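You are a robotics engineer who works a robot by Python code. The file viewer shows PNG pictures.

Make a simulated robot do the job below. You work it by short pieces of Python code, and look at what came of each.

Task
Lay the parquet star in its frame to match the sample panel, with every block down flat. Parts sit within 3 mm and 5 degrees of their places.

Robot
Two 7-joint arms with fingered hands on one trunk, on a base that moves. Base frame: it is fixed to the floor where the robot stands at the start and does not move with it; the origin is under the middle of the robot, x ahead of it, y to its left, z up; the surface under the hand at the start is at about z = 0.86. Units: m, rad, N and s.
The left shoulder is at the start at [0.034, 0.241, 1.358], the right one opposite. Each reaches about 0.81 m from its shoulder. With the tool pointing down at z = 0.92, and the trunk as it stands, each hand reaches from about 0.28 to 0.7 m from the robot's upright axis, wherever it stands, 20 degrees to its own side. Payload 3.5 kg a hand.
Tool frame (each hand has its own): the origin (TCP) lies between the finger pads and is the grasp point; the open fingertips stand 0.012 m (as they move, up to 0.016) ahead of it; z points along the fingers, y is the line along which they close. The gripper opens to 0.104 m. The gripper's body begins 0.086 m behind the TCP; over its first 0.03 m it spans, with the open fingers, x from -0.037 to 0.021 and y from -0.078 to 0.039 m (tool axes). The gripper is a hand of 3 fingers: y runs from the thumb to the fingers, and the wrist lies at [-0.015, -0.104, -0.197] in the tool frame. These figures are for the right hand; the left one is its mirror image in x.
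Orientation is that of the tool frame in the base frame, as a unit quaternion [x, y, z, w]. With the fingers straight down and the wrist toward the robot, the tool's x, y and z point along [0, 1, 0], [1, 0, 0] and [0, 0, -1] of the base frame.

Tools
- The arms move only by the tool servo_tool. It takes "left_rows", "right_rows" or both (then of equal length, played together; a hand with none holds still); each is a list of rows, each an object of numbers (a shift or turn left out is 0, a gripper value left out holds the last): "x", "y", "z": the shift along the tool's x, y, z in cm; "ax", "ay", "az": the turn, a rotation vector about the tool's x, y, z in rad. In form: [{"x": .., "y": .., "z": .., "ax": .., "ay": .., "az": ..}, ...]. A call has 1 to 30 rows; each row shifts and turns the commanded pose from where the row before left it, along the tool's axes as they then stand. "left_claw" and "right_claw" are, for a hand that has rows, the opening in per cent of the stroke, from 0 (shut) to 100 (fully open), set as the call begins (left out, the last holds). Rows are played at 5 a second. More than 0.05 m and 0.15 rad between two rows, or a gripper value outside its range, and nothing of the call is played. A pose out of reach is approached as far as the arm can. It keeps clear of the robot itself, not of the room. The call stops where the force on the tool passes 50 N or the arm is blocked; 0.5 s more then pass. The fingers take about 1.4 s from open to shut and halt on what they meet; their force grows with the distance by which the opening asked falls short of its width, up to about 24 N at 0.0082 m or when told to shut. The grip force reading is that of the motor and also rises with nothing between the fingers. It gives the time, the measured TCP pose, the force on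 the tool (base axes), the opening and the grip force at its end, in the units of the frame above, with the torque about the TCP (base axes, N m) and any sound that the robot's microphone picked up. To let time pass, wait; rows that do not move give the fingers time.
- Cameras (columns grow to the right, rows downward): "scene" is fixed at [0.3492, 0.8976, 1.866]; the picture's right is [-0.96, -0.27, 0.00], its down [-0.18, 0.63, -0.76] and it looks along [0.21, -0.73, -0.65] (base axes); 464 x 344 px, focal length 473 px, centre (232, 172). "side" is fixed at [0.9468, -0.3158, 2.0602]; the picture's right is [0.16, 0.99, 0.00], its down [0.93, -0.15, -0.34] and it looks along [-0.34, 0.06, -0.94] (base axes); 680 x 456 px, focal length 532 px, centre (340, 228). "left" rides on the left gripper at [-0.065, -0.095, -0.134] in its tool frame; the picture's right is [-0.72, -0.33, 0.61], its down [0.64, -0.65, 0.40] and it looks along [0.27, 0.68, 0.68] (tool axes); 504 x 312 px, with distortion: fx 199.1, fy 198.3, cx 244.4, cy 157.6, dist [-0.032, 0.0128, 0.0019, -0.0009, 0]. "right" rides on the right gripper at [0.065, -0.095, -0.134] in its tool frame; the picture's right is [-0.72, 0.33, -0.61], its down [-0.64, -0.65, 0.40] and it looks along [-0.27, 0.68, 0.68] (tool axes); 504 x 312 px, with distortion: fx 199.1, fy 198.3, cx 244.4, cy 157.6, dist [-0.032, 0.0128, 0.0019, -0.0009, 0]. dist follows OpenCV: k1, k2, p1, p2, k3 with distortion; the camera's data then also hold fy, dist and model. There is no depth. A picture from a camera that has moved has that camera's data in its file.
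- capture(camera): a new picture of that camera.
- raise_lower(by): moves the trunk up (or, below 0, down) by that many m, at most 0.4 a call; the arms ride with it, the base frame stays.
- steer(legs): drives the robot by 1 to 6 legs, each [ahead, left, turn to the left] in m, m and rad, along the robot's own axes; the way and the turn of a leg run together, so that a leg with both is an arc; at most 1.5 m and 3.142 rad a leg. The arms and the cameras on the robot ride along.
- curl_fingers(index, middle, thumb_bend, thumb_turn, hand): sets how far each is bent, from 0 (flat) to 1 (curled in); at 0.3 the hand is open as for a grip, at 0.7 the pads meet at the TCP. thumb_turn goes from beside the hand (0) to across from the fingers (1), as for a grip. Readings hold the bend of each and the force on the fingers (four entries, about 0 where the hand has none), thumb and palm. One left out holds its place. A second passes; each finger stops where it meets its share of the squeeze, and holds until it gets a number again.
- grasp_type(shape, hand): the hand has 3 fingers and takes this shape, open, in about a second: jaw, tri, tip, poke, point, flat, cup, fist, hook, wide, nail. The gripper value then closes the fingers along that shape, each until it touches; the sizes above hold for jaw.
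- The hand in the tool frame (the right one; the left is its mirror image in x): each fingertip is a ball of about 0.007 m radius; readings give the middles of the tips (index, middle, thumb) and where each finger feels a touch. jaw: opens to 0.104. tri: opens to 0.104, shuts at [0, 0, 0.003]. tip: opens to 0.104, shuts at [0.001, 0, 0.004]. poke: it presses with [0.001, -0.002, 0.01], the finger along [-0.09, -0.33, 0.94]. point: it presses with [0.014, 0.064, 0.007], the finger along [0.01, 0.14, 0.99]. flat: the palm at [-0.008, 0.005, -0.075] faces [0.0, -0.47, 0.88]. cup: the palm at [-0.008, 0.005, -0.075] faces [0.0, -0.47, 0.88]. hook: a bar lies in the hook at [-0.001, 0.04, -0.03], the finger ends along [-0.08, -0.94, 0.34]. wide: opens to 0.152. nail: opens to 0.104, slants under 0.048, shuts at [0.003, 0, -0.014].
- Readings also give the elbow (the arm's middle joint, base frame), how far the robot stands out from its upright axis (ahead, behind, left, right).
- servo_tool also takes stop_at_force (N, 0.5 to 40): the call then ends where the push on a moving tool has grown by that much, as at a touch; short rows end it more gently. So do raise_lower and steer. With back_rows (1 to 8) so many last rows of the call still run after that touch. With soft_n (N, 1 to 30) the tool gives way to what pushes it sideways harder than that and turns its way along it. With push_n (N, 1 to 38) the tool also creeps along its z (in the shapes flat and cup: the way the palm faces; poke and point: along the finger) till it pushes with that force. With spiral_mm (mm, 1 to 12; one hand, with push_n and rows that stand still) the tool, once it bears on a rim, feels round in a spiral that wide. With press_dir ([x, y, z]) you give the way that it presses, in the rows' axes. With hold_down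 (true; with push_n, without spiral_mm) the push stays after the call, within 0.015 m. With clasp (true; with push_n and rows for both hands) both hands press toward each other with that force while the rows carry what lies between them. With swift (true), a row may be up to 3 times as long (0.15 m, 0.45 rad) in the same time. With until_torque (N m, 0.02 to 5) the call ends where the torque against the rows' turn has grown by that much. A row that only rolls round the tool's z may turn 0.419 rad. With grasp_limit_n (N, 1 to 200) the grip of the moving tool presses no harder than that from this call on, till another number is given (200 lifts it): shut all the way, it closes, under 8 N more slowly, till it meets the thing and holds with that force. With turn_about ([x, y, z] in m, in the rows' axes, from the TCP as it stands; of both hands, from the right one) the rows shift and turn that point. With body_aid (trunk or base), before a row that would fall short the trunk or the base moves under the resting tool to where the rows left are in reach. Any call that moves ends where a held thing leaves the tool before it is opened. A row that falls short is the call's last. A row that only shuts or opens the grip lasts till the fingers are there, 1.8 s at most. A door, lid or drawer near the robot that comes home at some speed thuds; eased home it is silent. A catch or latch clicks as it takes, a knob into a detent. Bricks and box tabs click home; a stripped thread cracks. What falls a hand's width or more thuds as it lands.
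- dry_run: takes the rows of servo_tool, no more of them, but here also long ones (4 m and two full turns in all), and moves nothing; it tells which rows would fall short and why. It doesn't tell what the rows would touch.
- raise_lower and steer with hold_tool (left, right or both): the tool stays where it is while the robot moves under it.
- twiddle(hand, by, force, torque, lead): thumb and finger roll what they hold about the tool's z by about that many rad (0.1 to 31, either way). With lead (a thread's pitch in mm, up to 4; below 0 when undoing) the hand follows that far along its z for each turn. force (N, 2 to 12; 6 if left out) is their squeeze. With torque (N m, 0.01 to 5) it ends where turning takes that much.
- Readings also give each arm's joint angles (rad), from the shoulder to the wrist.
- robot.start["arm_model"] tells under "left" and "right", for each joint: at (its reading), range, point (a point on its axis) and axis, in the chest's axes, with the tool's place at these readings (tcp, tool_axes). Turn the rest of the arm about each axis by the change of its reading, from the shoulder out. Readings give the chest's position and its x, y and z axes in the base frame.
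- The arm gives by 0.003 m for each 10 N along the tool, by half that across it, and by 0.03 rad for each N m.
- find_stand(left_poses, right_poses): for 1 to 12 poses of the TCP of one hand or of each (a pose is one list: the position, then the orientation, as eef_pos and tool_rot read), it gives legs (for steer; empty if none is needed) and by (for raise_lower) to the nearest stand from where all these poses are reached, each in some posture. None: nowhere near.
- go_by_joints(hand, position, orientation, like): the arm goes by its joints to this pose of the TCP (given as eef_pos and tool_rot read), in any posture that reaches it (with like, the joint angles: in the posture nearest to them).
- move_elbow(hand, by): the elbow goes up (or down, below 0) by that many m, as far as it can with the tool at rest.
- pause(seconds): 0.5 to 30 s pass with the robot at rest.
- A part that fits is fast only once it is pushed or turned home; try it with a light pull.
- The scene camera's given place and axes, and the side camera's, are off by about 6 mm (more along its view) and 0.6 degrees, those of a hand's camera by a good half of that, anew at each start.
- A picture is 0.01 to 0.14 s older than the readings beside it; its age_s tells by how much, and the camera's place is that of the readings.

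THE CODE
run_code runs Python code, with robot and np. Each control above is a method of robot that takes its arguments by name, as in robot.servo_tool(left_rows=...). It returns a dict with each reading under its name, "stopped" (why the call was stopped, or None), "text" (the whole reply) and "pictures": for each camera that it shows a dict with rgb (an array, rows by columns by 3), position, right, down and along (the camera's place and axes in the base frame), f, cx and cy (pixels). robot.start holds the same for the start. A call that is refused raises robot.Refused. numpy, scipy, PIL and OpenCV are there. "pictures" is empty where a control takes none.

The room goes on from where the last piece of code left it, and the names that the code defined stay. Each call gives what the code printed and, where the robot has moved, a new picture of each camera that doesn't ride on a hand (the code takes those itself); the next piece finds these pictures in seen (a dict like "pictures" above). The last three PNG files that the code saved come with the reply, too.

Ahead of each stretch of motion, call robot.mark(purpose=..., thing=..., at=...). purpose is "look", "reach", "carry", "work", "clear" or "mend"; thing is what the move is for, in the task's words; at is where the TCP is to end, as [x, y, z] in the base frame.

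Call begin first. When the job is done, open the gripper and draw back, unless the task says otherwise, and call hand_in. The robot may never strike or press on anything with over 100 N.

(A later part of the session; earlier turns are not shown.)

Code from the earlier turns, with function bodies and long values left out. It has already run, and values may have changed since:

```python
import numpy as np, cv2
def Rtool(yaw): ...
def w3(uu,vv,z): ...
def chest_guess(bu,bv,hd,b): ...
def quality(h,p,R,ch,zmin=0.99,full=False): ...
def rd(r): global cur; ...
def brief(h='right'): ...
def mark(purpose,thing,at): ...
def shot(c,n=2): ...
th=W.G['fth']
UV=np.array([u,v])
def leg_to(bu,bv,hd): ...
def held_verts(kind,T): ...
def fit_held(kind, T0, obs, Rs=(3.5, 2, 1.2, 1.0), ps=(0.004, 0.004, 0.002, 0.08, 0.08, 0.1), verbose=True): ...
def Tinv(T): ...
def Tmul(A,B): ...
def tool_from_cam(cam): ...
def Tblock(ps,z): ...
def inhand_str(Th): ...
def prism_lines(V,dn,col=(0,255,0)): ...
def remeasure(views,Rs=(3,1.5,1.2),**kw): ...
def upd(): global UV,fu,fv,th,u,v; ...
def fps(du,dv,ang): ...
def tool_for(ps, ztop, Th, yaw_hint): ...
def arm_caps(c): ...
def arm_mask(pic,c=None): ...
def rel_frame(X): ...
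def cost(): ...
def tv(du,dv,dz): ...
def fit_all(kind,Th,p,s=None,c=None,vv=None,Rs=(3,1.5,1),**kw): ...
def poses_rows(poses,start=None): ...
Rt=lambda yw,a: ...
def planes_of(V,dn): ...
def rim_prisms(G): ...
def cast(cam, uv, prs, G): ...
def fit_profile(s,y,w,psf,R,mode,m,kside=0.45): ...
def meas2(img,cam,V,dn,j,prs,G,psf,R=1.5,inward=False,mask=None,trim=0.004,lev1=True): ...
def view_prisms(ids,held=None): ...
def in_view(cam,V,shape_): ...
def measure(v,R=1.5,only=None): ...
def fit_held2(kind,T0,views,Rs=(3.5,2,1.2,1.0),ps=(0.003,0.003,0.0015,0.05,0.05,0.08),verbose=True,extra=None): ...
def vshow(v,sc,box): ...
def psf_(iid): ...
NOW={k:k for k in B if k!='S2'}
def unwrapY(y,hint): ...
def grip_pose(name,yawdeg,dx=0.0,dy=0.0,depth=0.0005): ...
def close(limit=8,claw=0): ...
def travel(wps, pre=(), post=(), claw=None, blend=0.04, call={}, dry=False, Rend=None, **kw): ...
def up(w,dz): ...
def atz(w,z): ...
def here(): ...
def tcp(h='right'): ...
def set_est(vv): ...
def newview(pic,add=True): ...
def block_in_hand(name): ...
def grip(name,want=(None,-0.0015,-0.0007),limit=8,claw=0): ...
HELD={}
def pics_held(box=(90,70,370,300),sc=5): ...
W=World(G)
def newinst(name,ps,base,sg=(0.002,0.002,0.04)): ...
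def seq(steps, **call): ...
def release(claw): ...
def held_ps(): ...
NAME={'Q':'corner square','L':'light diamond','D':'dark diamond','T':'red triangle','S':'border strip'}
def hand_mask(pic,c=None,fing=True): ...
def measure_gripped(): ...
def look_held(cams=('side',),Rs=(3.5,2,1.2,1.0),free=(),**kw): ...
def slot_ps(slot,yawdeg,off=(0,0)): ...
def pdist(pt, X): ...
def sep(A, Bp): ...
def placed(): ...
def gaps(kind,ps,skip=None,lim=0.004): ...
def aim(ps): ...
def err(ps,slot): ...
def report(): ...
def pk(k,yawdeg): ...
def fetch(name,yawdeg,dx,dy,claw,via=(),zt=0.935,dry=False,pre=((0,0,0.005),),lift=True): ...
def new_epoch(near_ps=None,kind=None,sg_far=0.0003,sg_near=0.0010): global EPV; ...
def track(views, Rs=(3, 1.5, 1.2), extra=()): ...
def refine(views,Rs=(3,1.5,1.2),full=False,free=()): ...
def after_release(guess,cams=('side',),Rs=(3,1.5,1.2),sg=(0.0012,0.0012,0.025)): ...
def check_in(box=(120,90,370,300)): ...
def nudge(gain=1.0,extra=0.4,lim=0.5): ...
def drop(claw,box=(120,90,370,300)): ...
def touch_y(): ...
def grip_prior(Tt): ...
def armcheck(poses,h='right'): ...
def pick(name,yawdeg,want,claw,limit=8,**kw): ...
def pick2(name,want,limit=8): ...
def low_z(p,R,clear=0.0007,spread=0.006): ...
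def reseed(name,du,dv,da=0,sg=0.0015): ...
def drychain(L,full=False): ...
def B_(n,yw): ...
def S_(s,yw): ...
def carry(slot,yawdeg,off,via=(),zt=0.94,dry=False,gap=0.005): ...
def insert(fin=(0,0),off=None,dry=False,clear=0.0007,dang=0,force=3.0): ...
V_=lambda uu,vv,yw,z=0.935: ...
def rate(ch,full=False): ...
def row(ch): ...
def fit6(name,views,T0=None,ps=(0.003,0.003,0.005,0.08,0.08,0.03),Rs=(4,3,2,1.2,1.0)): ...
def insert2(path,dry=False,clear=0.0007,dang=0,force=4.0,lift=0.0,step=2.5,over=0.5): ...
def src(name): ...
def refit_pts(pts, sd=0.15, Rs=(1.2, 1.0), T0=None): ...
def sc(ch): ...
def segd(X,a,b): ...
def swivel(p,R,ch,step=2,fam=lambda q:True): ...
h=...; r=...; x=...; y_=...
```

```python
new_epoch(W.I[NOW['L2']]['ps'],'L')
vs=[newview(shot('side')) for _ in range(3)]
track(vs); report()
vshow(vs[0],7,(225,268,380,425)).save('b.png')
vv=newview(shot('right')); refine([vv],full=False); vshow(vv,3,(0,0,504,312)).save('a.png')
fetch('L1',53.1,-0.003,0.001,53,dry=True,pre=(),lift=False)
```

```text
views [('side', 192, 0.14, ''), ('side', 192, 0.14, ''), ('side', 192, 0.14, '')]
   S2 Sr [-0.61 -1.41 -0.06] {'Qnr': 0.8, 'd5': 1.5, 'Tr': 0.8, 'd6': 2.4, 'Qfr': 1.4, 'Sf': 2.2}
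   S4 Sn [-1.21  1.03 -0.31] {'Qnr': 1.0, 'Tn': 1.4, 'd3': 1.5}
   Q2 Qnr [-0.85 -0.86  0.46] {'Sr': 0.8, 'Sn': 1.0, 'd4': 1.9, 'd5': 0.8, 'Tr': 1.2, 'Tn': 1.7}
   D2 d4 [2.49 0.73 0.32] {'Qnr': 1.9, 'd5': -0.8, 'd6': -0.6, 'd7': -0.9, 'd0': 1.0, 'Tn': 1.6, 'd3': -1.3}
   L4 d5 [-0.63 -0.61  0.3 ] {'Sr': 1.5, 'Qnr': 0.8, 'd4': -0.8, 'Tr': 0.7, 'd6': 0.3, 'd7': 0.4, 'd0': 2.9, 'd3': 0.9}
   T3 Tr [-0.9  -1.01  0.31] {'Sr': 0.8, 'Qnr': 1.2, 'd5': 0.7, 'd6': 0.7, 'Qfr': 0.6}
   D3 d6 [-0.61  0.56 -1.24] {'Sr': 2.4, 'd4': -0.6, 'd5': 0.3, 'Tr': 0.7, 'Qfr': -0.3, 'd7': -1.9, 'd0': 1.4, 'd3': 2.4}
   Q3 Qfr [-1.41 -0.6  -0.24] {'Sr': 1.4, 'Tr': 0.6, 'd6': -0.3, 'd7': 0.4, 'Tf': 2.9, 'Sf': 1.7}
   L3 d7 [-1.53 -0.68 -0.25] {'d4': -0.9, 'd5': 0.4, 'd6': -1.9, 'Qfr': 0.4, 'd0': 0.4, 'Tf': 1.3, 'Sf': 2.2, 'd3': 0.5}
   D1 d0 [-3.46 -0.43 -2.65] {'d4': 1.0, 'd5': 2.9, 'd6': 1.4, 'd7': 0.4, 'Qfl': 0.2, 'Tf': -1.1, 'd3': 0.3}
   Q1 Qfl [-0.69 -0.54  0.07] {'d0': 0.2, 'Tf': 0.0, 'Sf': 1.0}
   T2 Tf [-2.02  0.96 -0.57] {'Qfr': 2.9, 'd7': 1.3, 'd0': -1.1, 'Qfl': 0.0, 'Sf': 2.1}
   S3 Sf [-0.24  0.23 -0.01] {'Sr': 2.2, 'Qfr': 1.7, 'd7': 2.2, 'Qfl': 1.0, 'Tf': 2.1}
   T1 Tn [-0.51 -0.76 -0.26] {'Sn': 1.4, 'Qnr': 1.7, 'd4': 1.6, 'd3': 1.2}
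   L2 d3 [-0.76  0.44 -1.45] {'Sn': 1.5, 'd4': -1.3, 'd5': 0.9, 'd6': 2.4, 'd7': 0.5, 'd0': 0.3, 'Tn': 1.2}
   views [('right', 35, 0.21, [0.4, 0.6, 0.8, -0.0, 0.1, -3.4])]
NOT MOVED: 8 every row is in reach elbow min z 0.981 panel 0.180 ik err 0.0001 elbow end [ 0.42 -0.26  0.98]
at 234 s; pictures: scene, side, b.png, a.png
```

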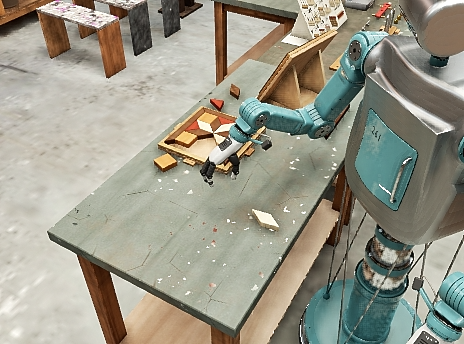

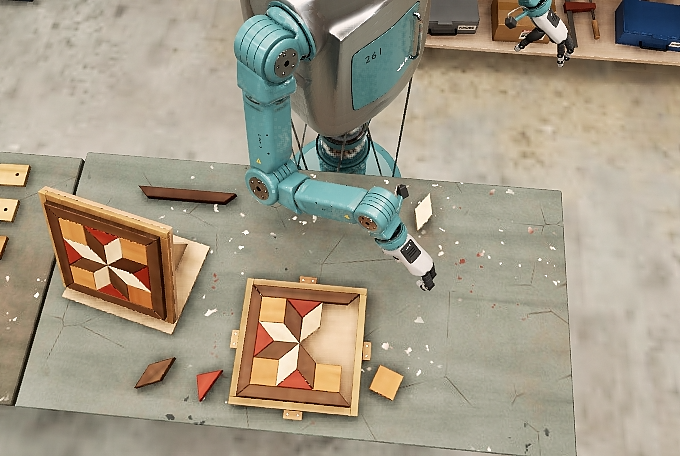

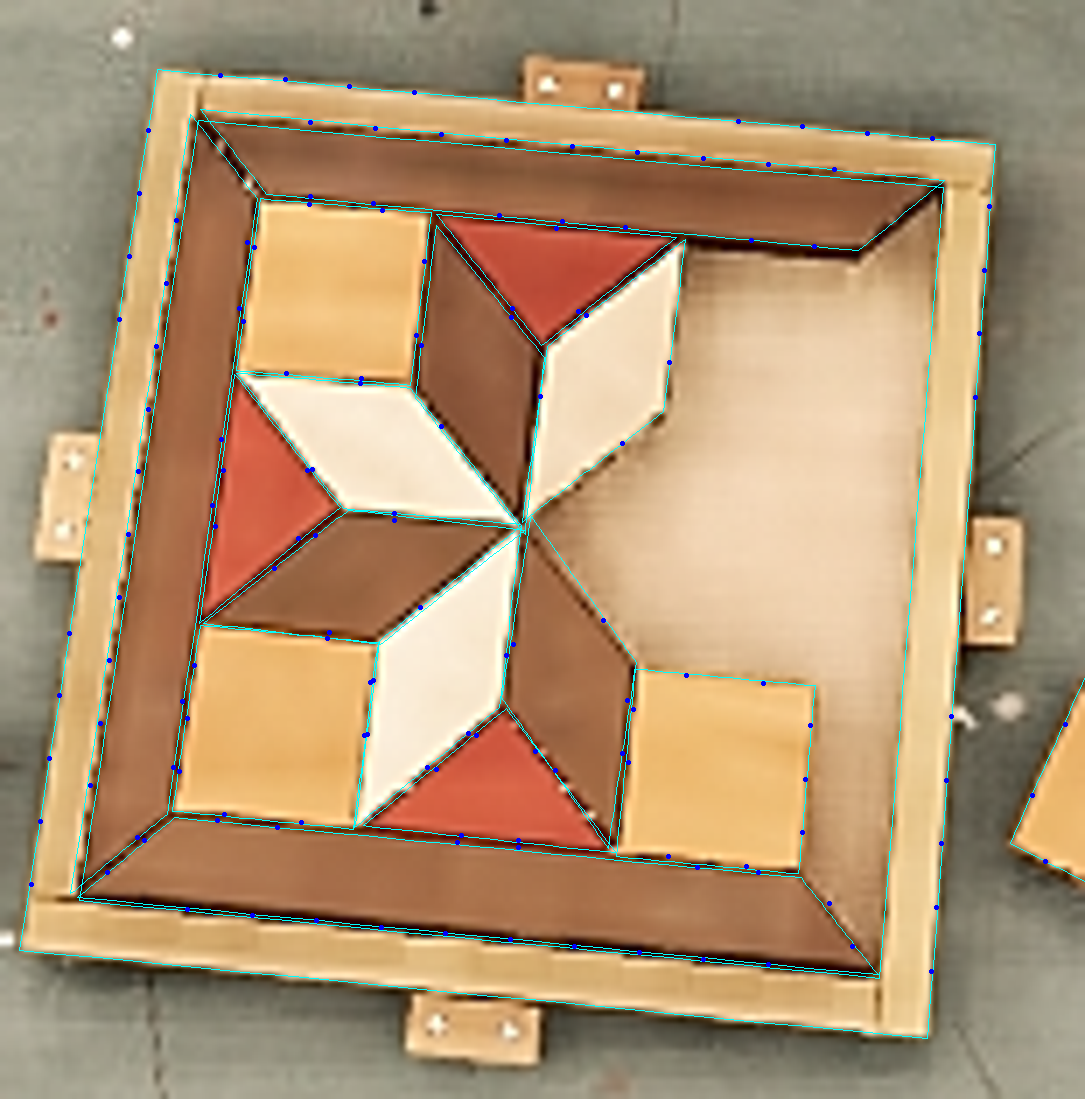

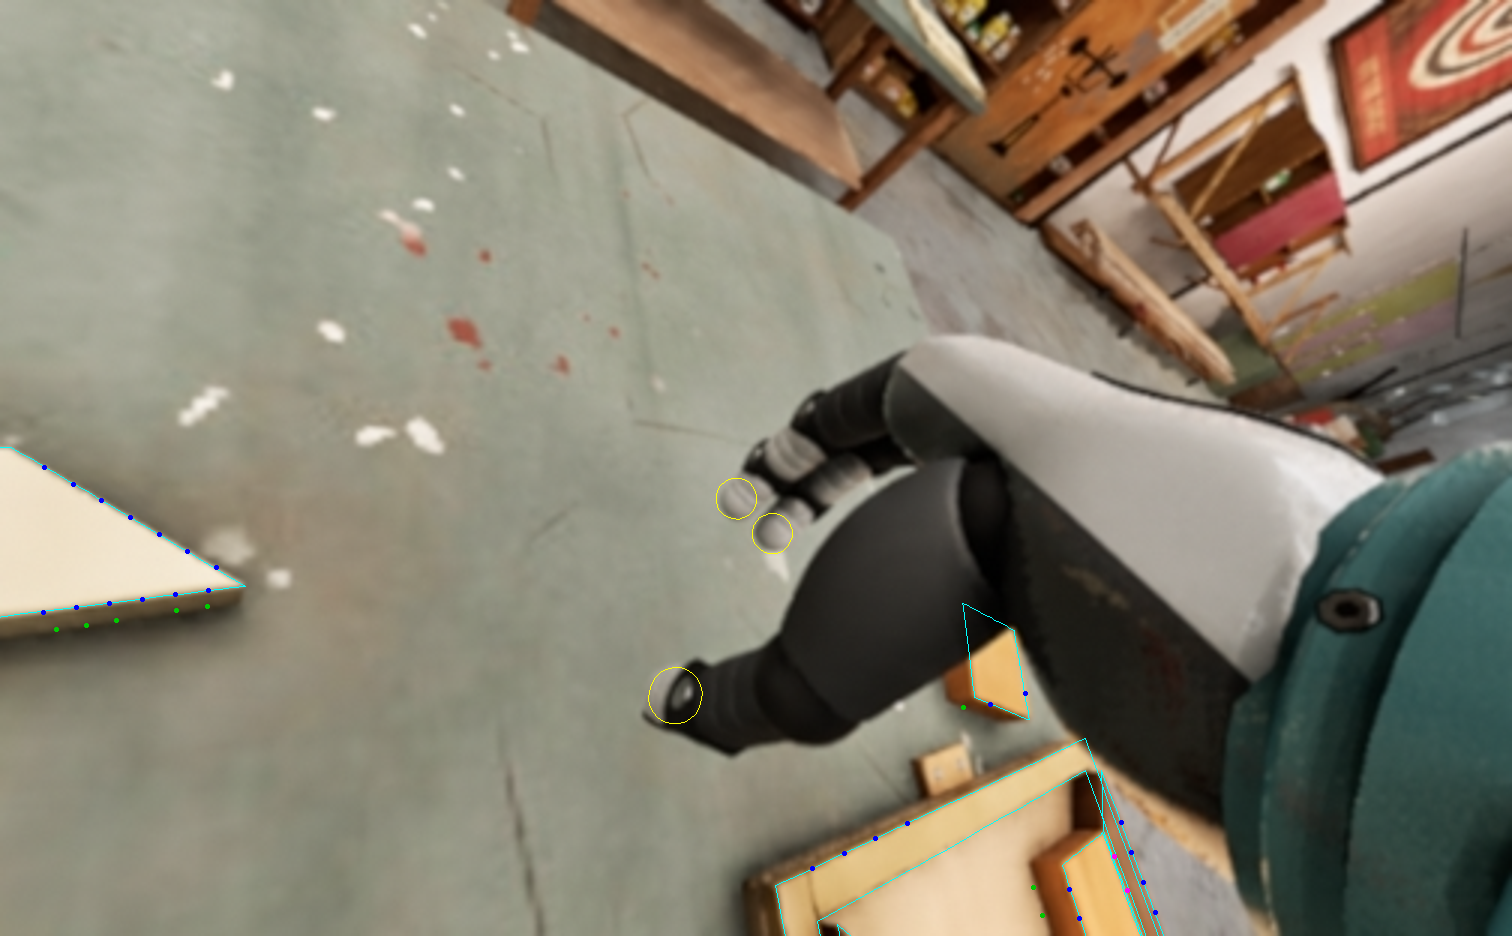

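```python
r=fetch('L1',53.1,-0.0028,0.001,53,pre=(),lift=False,zt=0.93)
vshow(HELD['views'][0],5,(130,90,350,300)).save('a.png')
```

```text
t=235.7 stop=None uv=[0.5067 0.0872] z=0.8794 yaw=53.20 tilt=[ 0.21 -0.36] F=[-0.3, -0.2, -0.4] gap=0.0543 gf=0.1 elbow=[ 0.438 -0.27   0.99 ] q=[ 0.06  0.23 -0.55  2.13 -0.15 -1.43  0.55]
   rows 8 miss mm [-0.62 -2.5  -0.87] yaw deg 0.06
   views [('right', 11, 0.16, [0.5, -0.9, -0.3, 0.9, 1.8, -0.6]), ('side', 191, 0.14, '')]
    in hand mm [ 4.13 -0.45  1.26] tilt(x,y) [-0.13  0.41] ang -66.81 z by readings 0.15
at 236 s; pictures: scene, side, a.png
```

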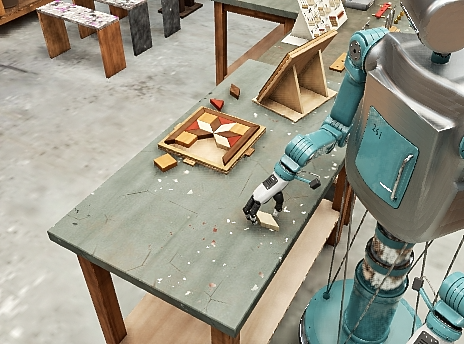

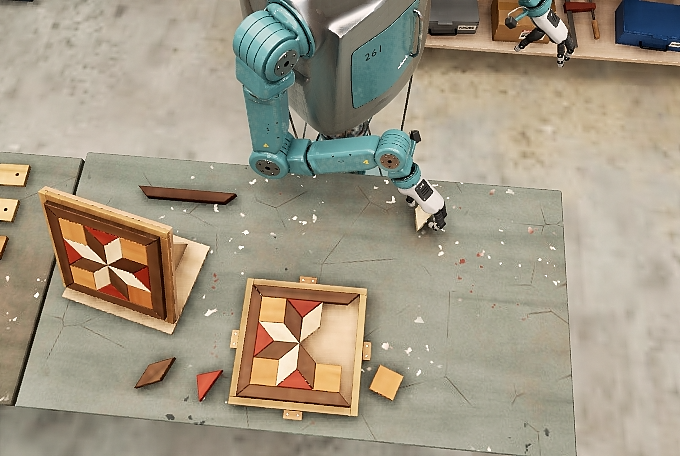

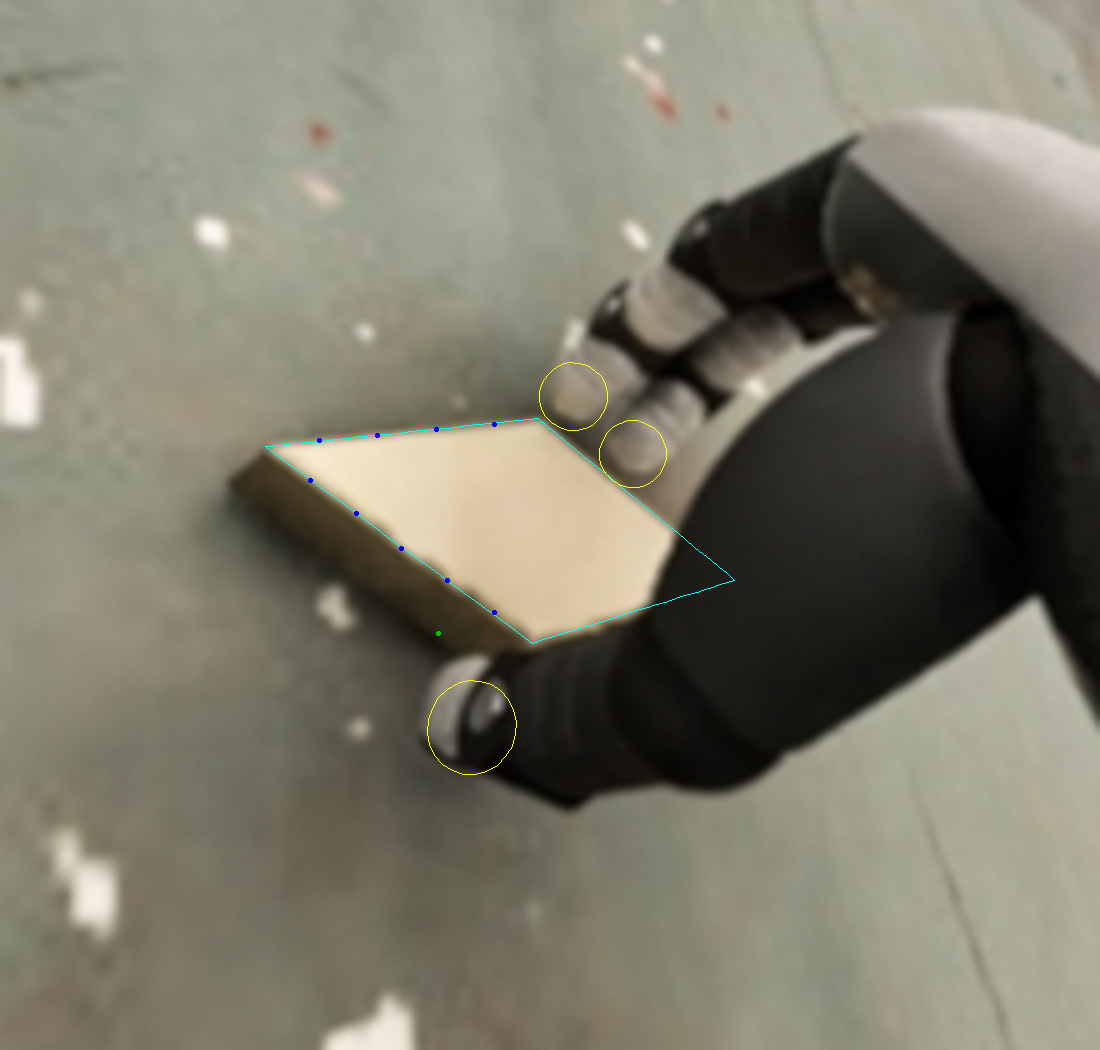

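```python
grip('L1',want=(0.0028,-0.0007,0.0006),limit=8); measure_gripped(); pics_held((130,90,350,300),5)
for o in [(0,0),(0.7,0),(-2,2),(-4,4),(-5,6),(-4,7),(-5,8),(-6,8)]:
    print(o,gaps('L',slot_ps('d1',-45,o),lim=0.008))
carry('d1',-45,(-4.5,7),dry=True)
```

```text
before in hand mm [ 4.13 -0.45  1.26] tilt(x,y) [-0.13  0.41] ang -66.81 fix [1.3 0.  0.7]
t=237.7 stop=None uv=[0.5054 0.0892] z=0.8796 yaw=53.20 tilt=[ 0.21 -0.36] F=[-0.3, -0.5, 0.0] gap=0.0336 gf=7.9 elbow=[ 0.437 -0.266  0.99 ] q=[ 0.06  0.22 -0.56  2.12 -0.15 -1.43  0.55]
   > right_touch: [[0.0061, 0.0185, 0.0043], [-0.0111, 0.0188, 0.0039], [0.0001, -0.0201, 0.003]]
    ['right_bend: [0.57, 0.57, 0.57, 1.0]', 'right_finger forces: [3.6, 2.5, 0.1, 0.1, 6.0, 0.1]', 'right_fingertips: [[0.0057, 0.0238, 0.004], [-0.0108, 0.0241, 0.0044], [-0.001, -0.0262, 0.0027]]', 'right_touch: [[0.0061, 0.0185, 0.0043], [-0.0111, 0.0188, 0.0039], [0.0001, -0.0201, 0.003]]']
   views [('right', 9, 0.09, [0.2, 0.2, -0.1, -0.3, 0.3, -0.2]), ('side', 193, 0.13, '')]
   gripped in hand mm [ 2.92 -0.55 -0.71] tilt(x,y) [-0.07  0.34] ang -66.63
(0, 0) {'d4': -0.7, 'd5': 1.4, 'd6': 0.7, 'd7': 1.2, 'd0': -4.2, 'Qfl': -0.3, 'd3': 2.2}
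(0.7, 0) {'d4': -0.5, 'd5': 2.1, 'd6': 0.2, 'd7': 1.2, 'd0': -4.7, 'Qfl': -1.0, 'd3': 2.7}
(-2, 2) {'d4': 1.4, 'd5': 3.0, 'd6': 3.5, 'd7': 3.2, 'd0': -1.4, 'Qfl': 1.7, 'd3': 2.1}
(-4, 4) {'d4': 3.4, 'd5': 5.8, 'd6': 6.3, 'd7': 5.7, 'd0': 1.5, 'Qfl': 3.7, 'd3': 2.1}
(-5, 6) {'d4': 5.4, 'd5': 7.9, 'd7': 7.9, 'd0': 3.6, 'Qfl': 4.7, 'd3': 2.7}
(-4, 7) {'d4': 6.4, 'd5': 7.9, 'd0': 3.7, 'Qfl': 3.7, 'd3': 4.1}
(-5, 8) {'d4': 7.4, 'd0': 5.1, 'Qfl': 4.7, 'd3': 4.1}
(-6, 8) {'d4': 7.4, 'd0': 5.8, 'Qfl': 5.7, 'd3': 3.4}
NOT MOVED: 17 every row is in reach elbow min z 0.991 panel 0.196 ik err 0.0001 elbow end [ 0.55 -0.2   1.04]
at 238 s; pictures: scene, side, a.png, b.png
```

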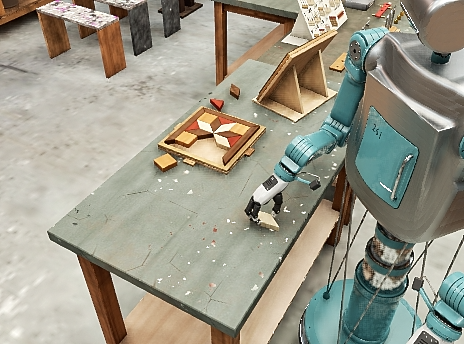

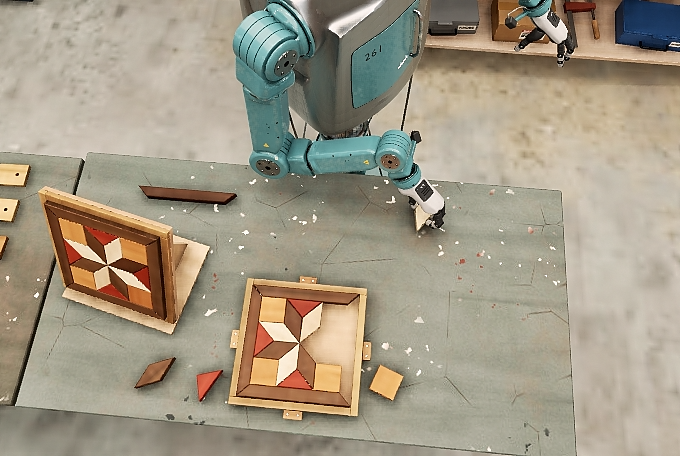

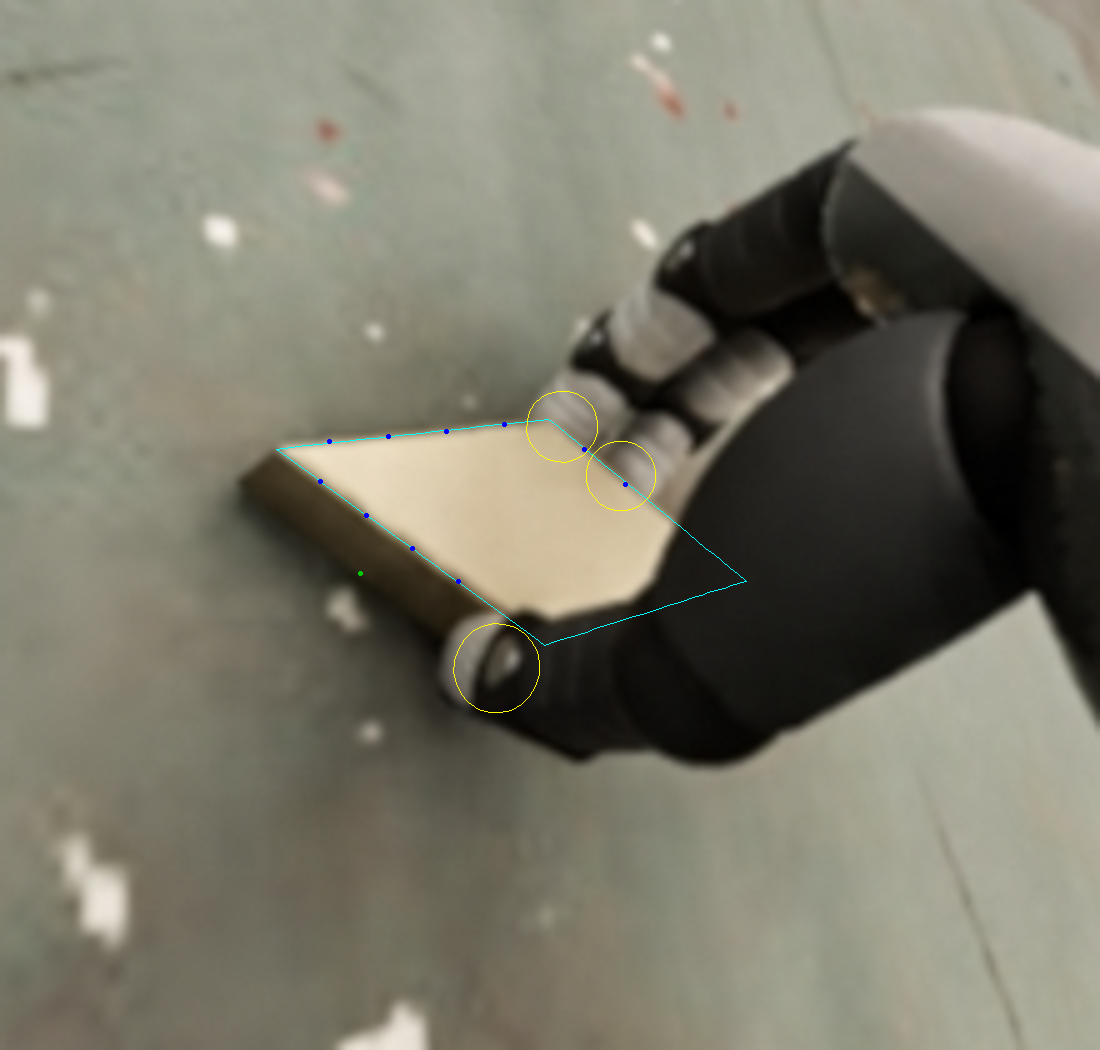

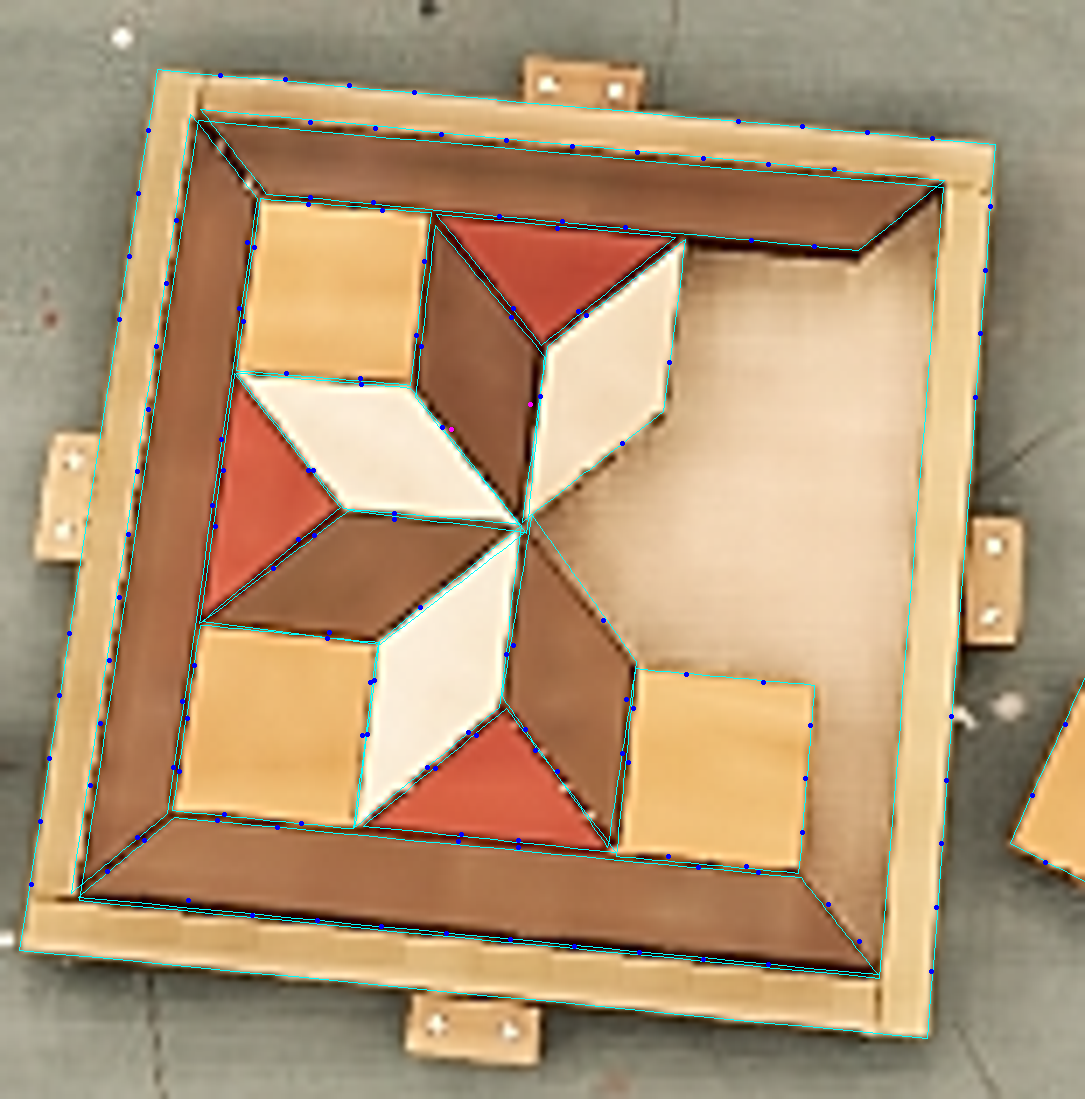

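```python
r=carry('d1',-45,(-4.5,7))
if r is not None:
    look_held(); pics_held((120,90,370,300),5); insert(fin=(0.3,0),dry=True)
```

```text
t=241.5 stop=None uv=[ 0.8573 -0.1148] z=0.9154 yaw=-46.03 tilt=[-0.14  0.08] F=[-0.5, 0.1, -0.8] gap=0.0314 gf=8.2 elbow=[ 0.549 -0.203  1.037] q=[ 0.5   0.29  0.23  1.44 -0.48 -1.77  1.22]
   > right_touch: [[0.0062, 0.0178, 0.0043], [-0.0109, 0.0178, 0.0037], [-0.0006, -0.0203, 0.0027]]
   rows 17 miss mm [1.28 0.45 1.27] yaw deg -0.17
    ['right_bend: [0.58, 0.57, 0.57, 1.0]', 'right_finger forces: [4.7, 3.4, 0.0, 0.0, 8.1, 0.0]', 'right_fingertips: [[0.005, 0.0233, 0.0034], [-0.0111, 0.0231, 0.0049], [-0.001, -0.0262, 0.0027]]', 'right_touch: [[0.0062, 0.0178, 0.0043], [-0.0109, 0.0178, 0.0037], [-0.0006, -0.0203, 0.0027]]']
   views [('right', 124, 0.25, [0.0, 1.1, -0.1, -0.9, -2.7, -0.9])]
   held n [11] mad 0.50 sd [0.21 0.29 0.44] [0.57 0.94 0.55]
   hand only  in hand mm [ 2.88 -0.9  -0.62] tilt(x,y) [0.84 0.72] ang -67.58
   held n [11, 1] mad 0.57 sd [0.21 0.28 0.43] [0.55 0.9  0.54]
   all        in hand mm [ 2.9  -1.02 -0.79] tilt(x,y) [0.5  0.67] ang -67.46
   bottom corners (frame mm) [[-6.0, 8.6], [33.8, 47.1], [34.8, 102.4], [-5.0, 64.0]] over floor [23.3 22.8 22.8 23.4]
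   fix [ 0.84 -0.74] slack [0.33 0.36] yaw 0.97 down -9.6 slide [ 4.8 -7. ] gaps on entry {} at the end {'d4': -0.2, 'd5': 1.7, 'd6': 0.7, 'd7': 1.2, 'd0': -4.1, 'Qfl': -0.8, 'd3': 3.0}
at 242 s; pictures: scene, side, a.png, b.png
```

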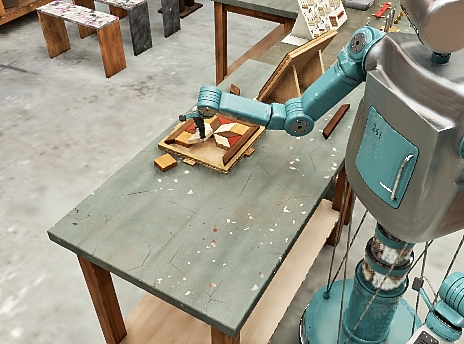

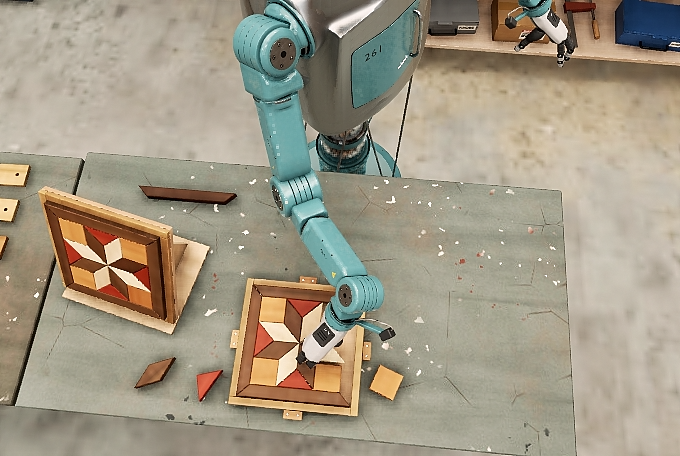

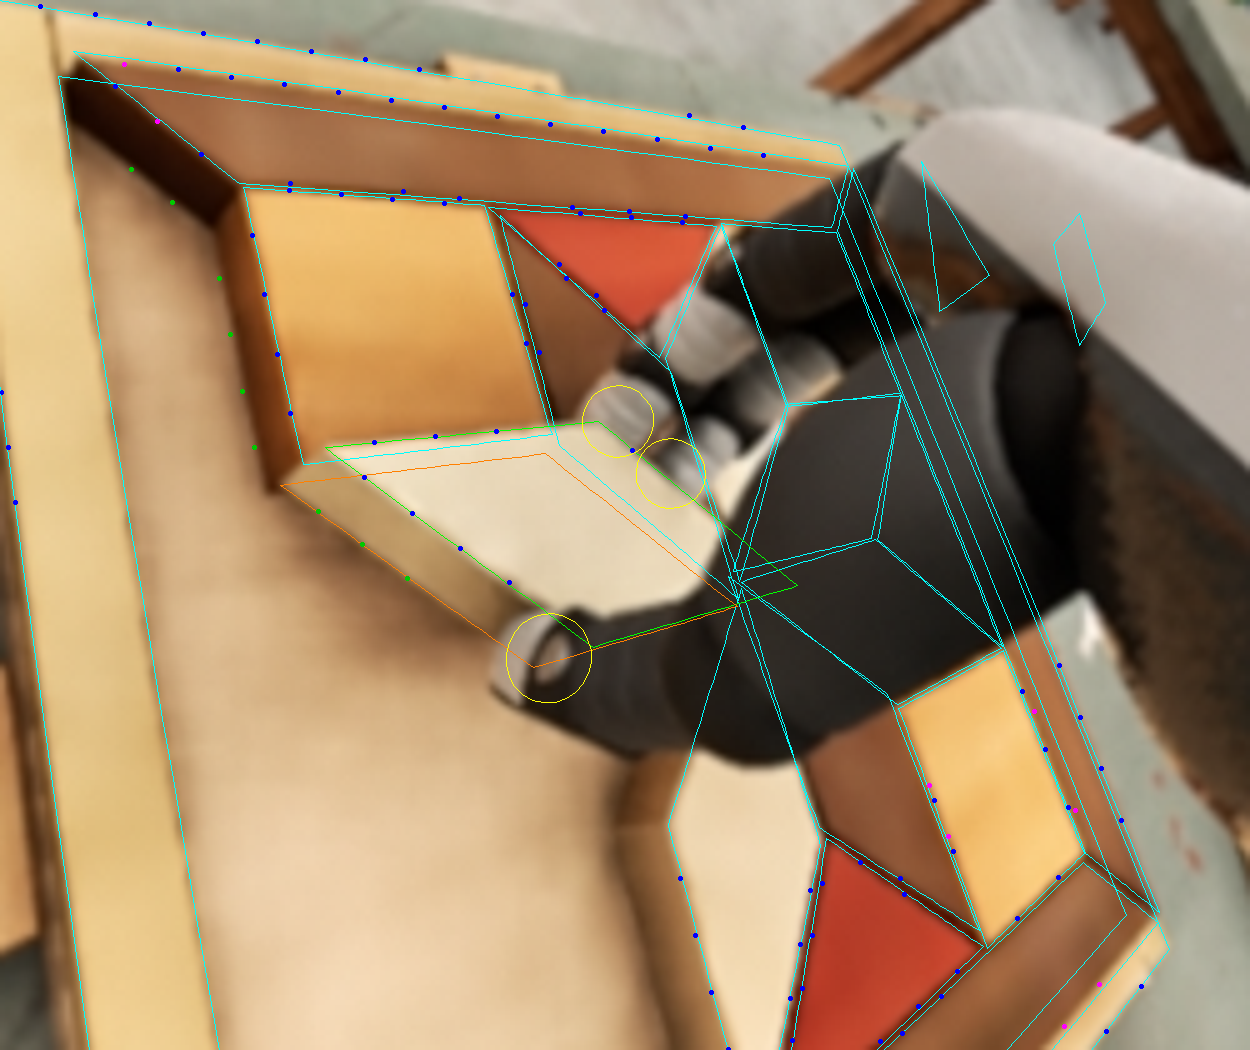

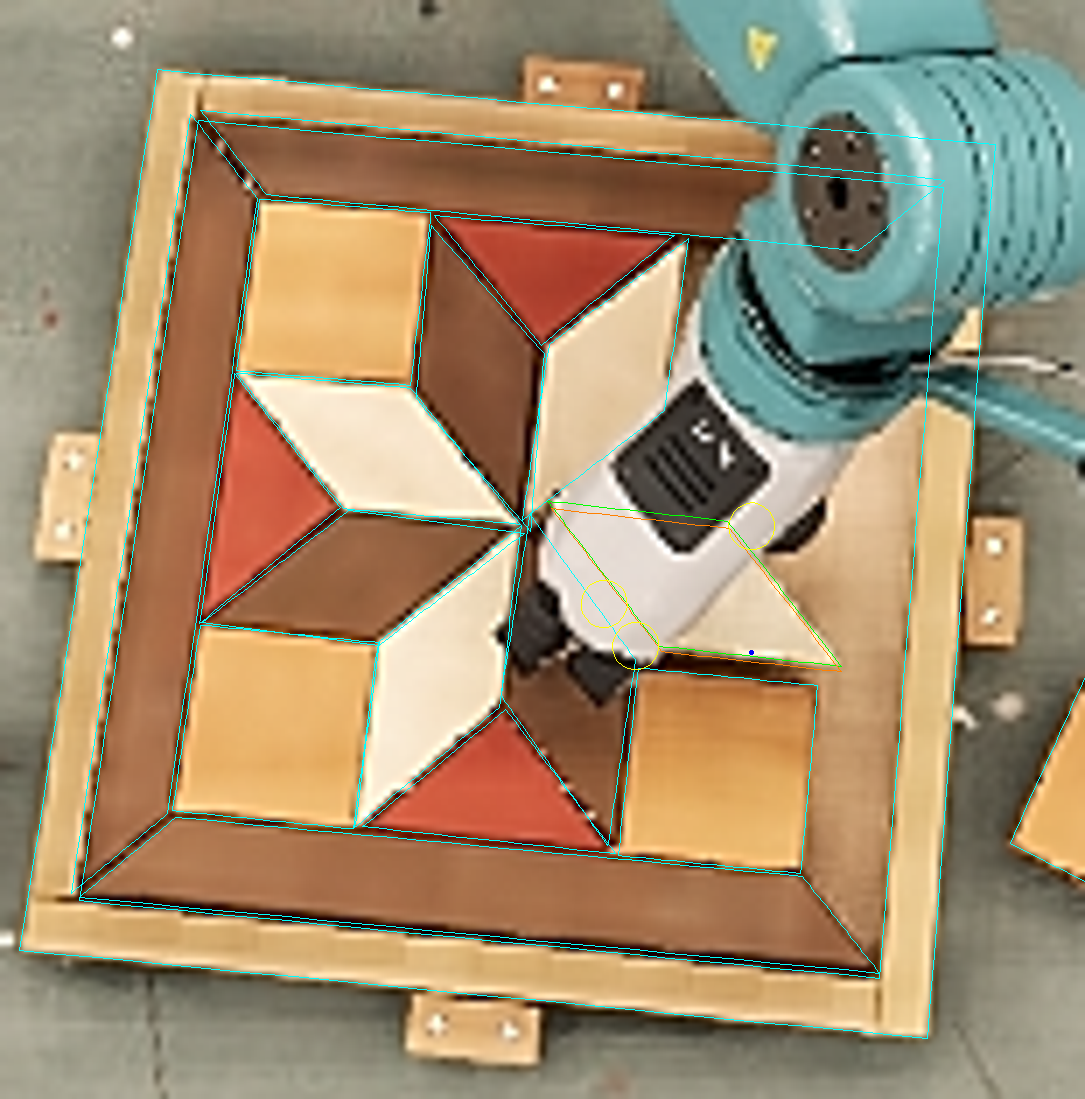

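```python
mark('carry',NAME['L'],tcp()[0]+tv(0.0056,-0.0077,-0.0096))
insert(fin=(0.3,0.1),force=4)
reseed('D1',-0.3,-0.2,-0.3); reseed('Q1',0,0,0); reseed('T2',-0.8,0,-0.3)
g=check_in()
```

```text
fix [ 0.84 -0.74] slack [0.33 0.36] yaw 0.97 down -9.6 slide [ 4.8 -6.9] gaps on entry {} at the end {'d4': -0.2, 'd5': 1.7, 'd6': 0.8, 'd7': 1.3, 'd0': -4.0, 'Qfl': -0.8, 'd3': 3.0}
t=243.4 stop=None uv=[ 0.8623 -0.1238] z=0.9046 yaw=-44.98 tilt=[-0.14  0.08] F=[0.1, 0.0, 0.1] gap=0.0311 gf=8.4 elbow=[ 0.546 -0.203  1.037] q=[ 0.49  0.3   0.24  1.42 -0.46 -1.72  1.21]
   > right_touch: [[0.0063, 0.018, 0.0039], [-0.0114, 0.0183, 0.0038], [-0.0001, -0.0209, 0.0025]]
    ['right_bend: [0.58, 0.57, 0.57, 1.0]', 'right_finger forces: [4.6, 3.5, 0.1, 0.0, 8.3, 0.0]', 'right_fingertips: [[0.005, 0.0233, 0.0034], [-0.0118, 0.0226, 0.0043], [-0.0005, -0.0274, 0.0026]]', 'right_touch: [[0.0063, 0.018, 0.0039], [-0.0114, 0.0183, 0.0038], [-0.0001, -0.0209, 0.0025]]']
   views [('right', 124, 0.14, [-0.5, 0.3, -0.2, -0.7, -2.1, -0.9])]
   held n [12] mad 0.24 sd [0.23 0.28 0.42] [0.58 0.93 0.58]
   hand only  in hand mm [ 2.88 -1.17 -0.55] tilt(x,y) [0.62 0.49] ang -67.53
   held n [12, 2] mad 0.27 sd [0.22 0.24 0.38] [0.55 0.87 0.55]
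   all        in hand mm [ 2.87 -1.19 -0.57] tilt(x,y) [0.53 0.48] ang -67.51
   bottom corners (frame mm) [[0.9, 1.1], [39.9, 40.3], [39.9, 95.7], [0.8, 56.5]] over floor [12.9 12.3 12.3 12.9]
   now [0.69 0.62 0.08] wanted [0.3 0.1 0. ] {'d4': 1.0, 'd5': 1.7, 'd6': 0.8, 'd7': 1.8, 'd0': -0.4, 'Qfl': -0.4, 'd3': 3.3}
at 243 s; pictures: scene, side, a.png, b.png
```

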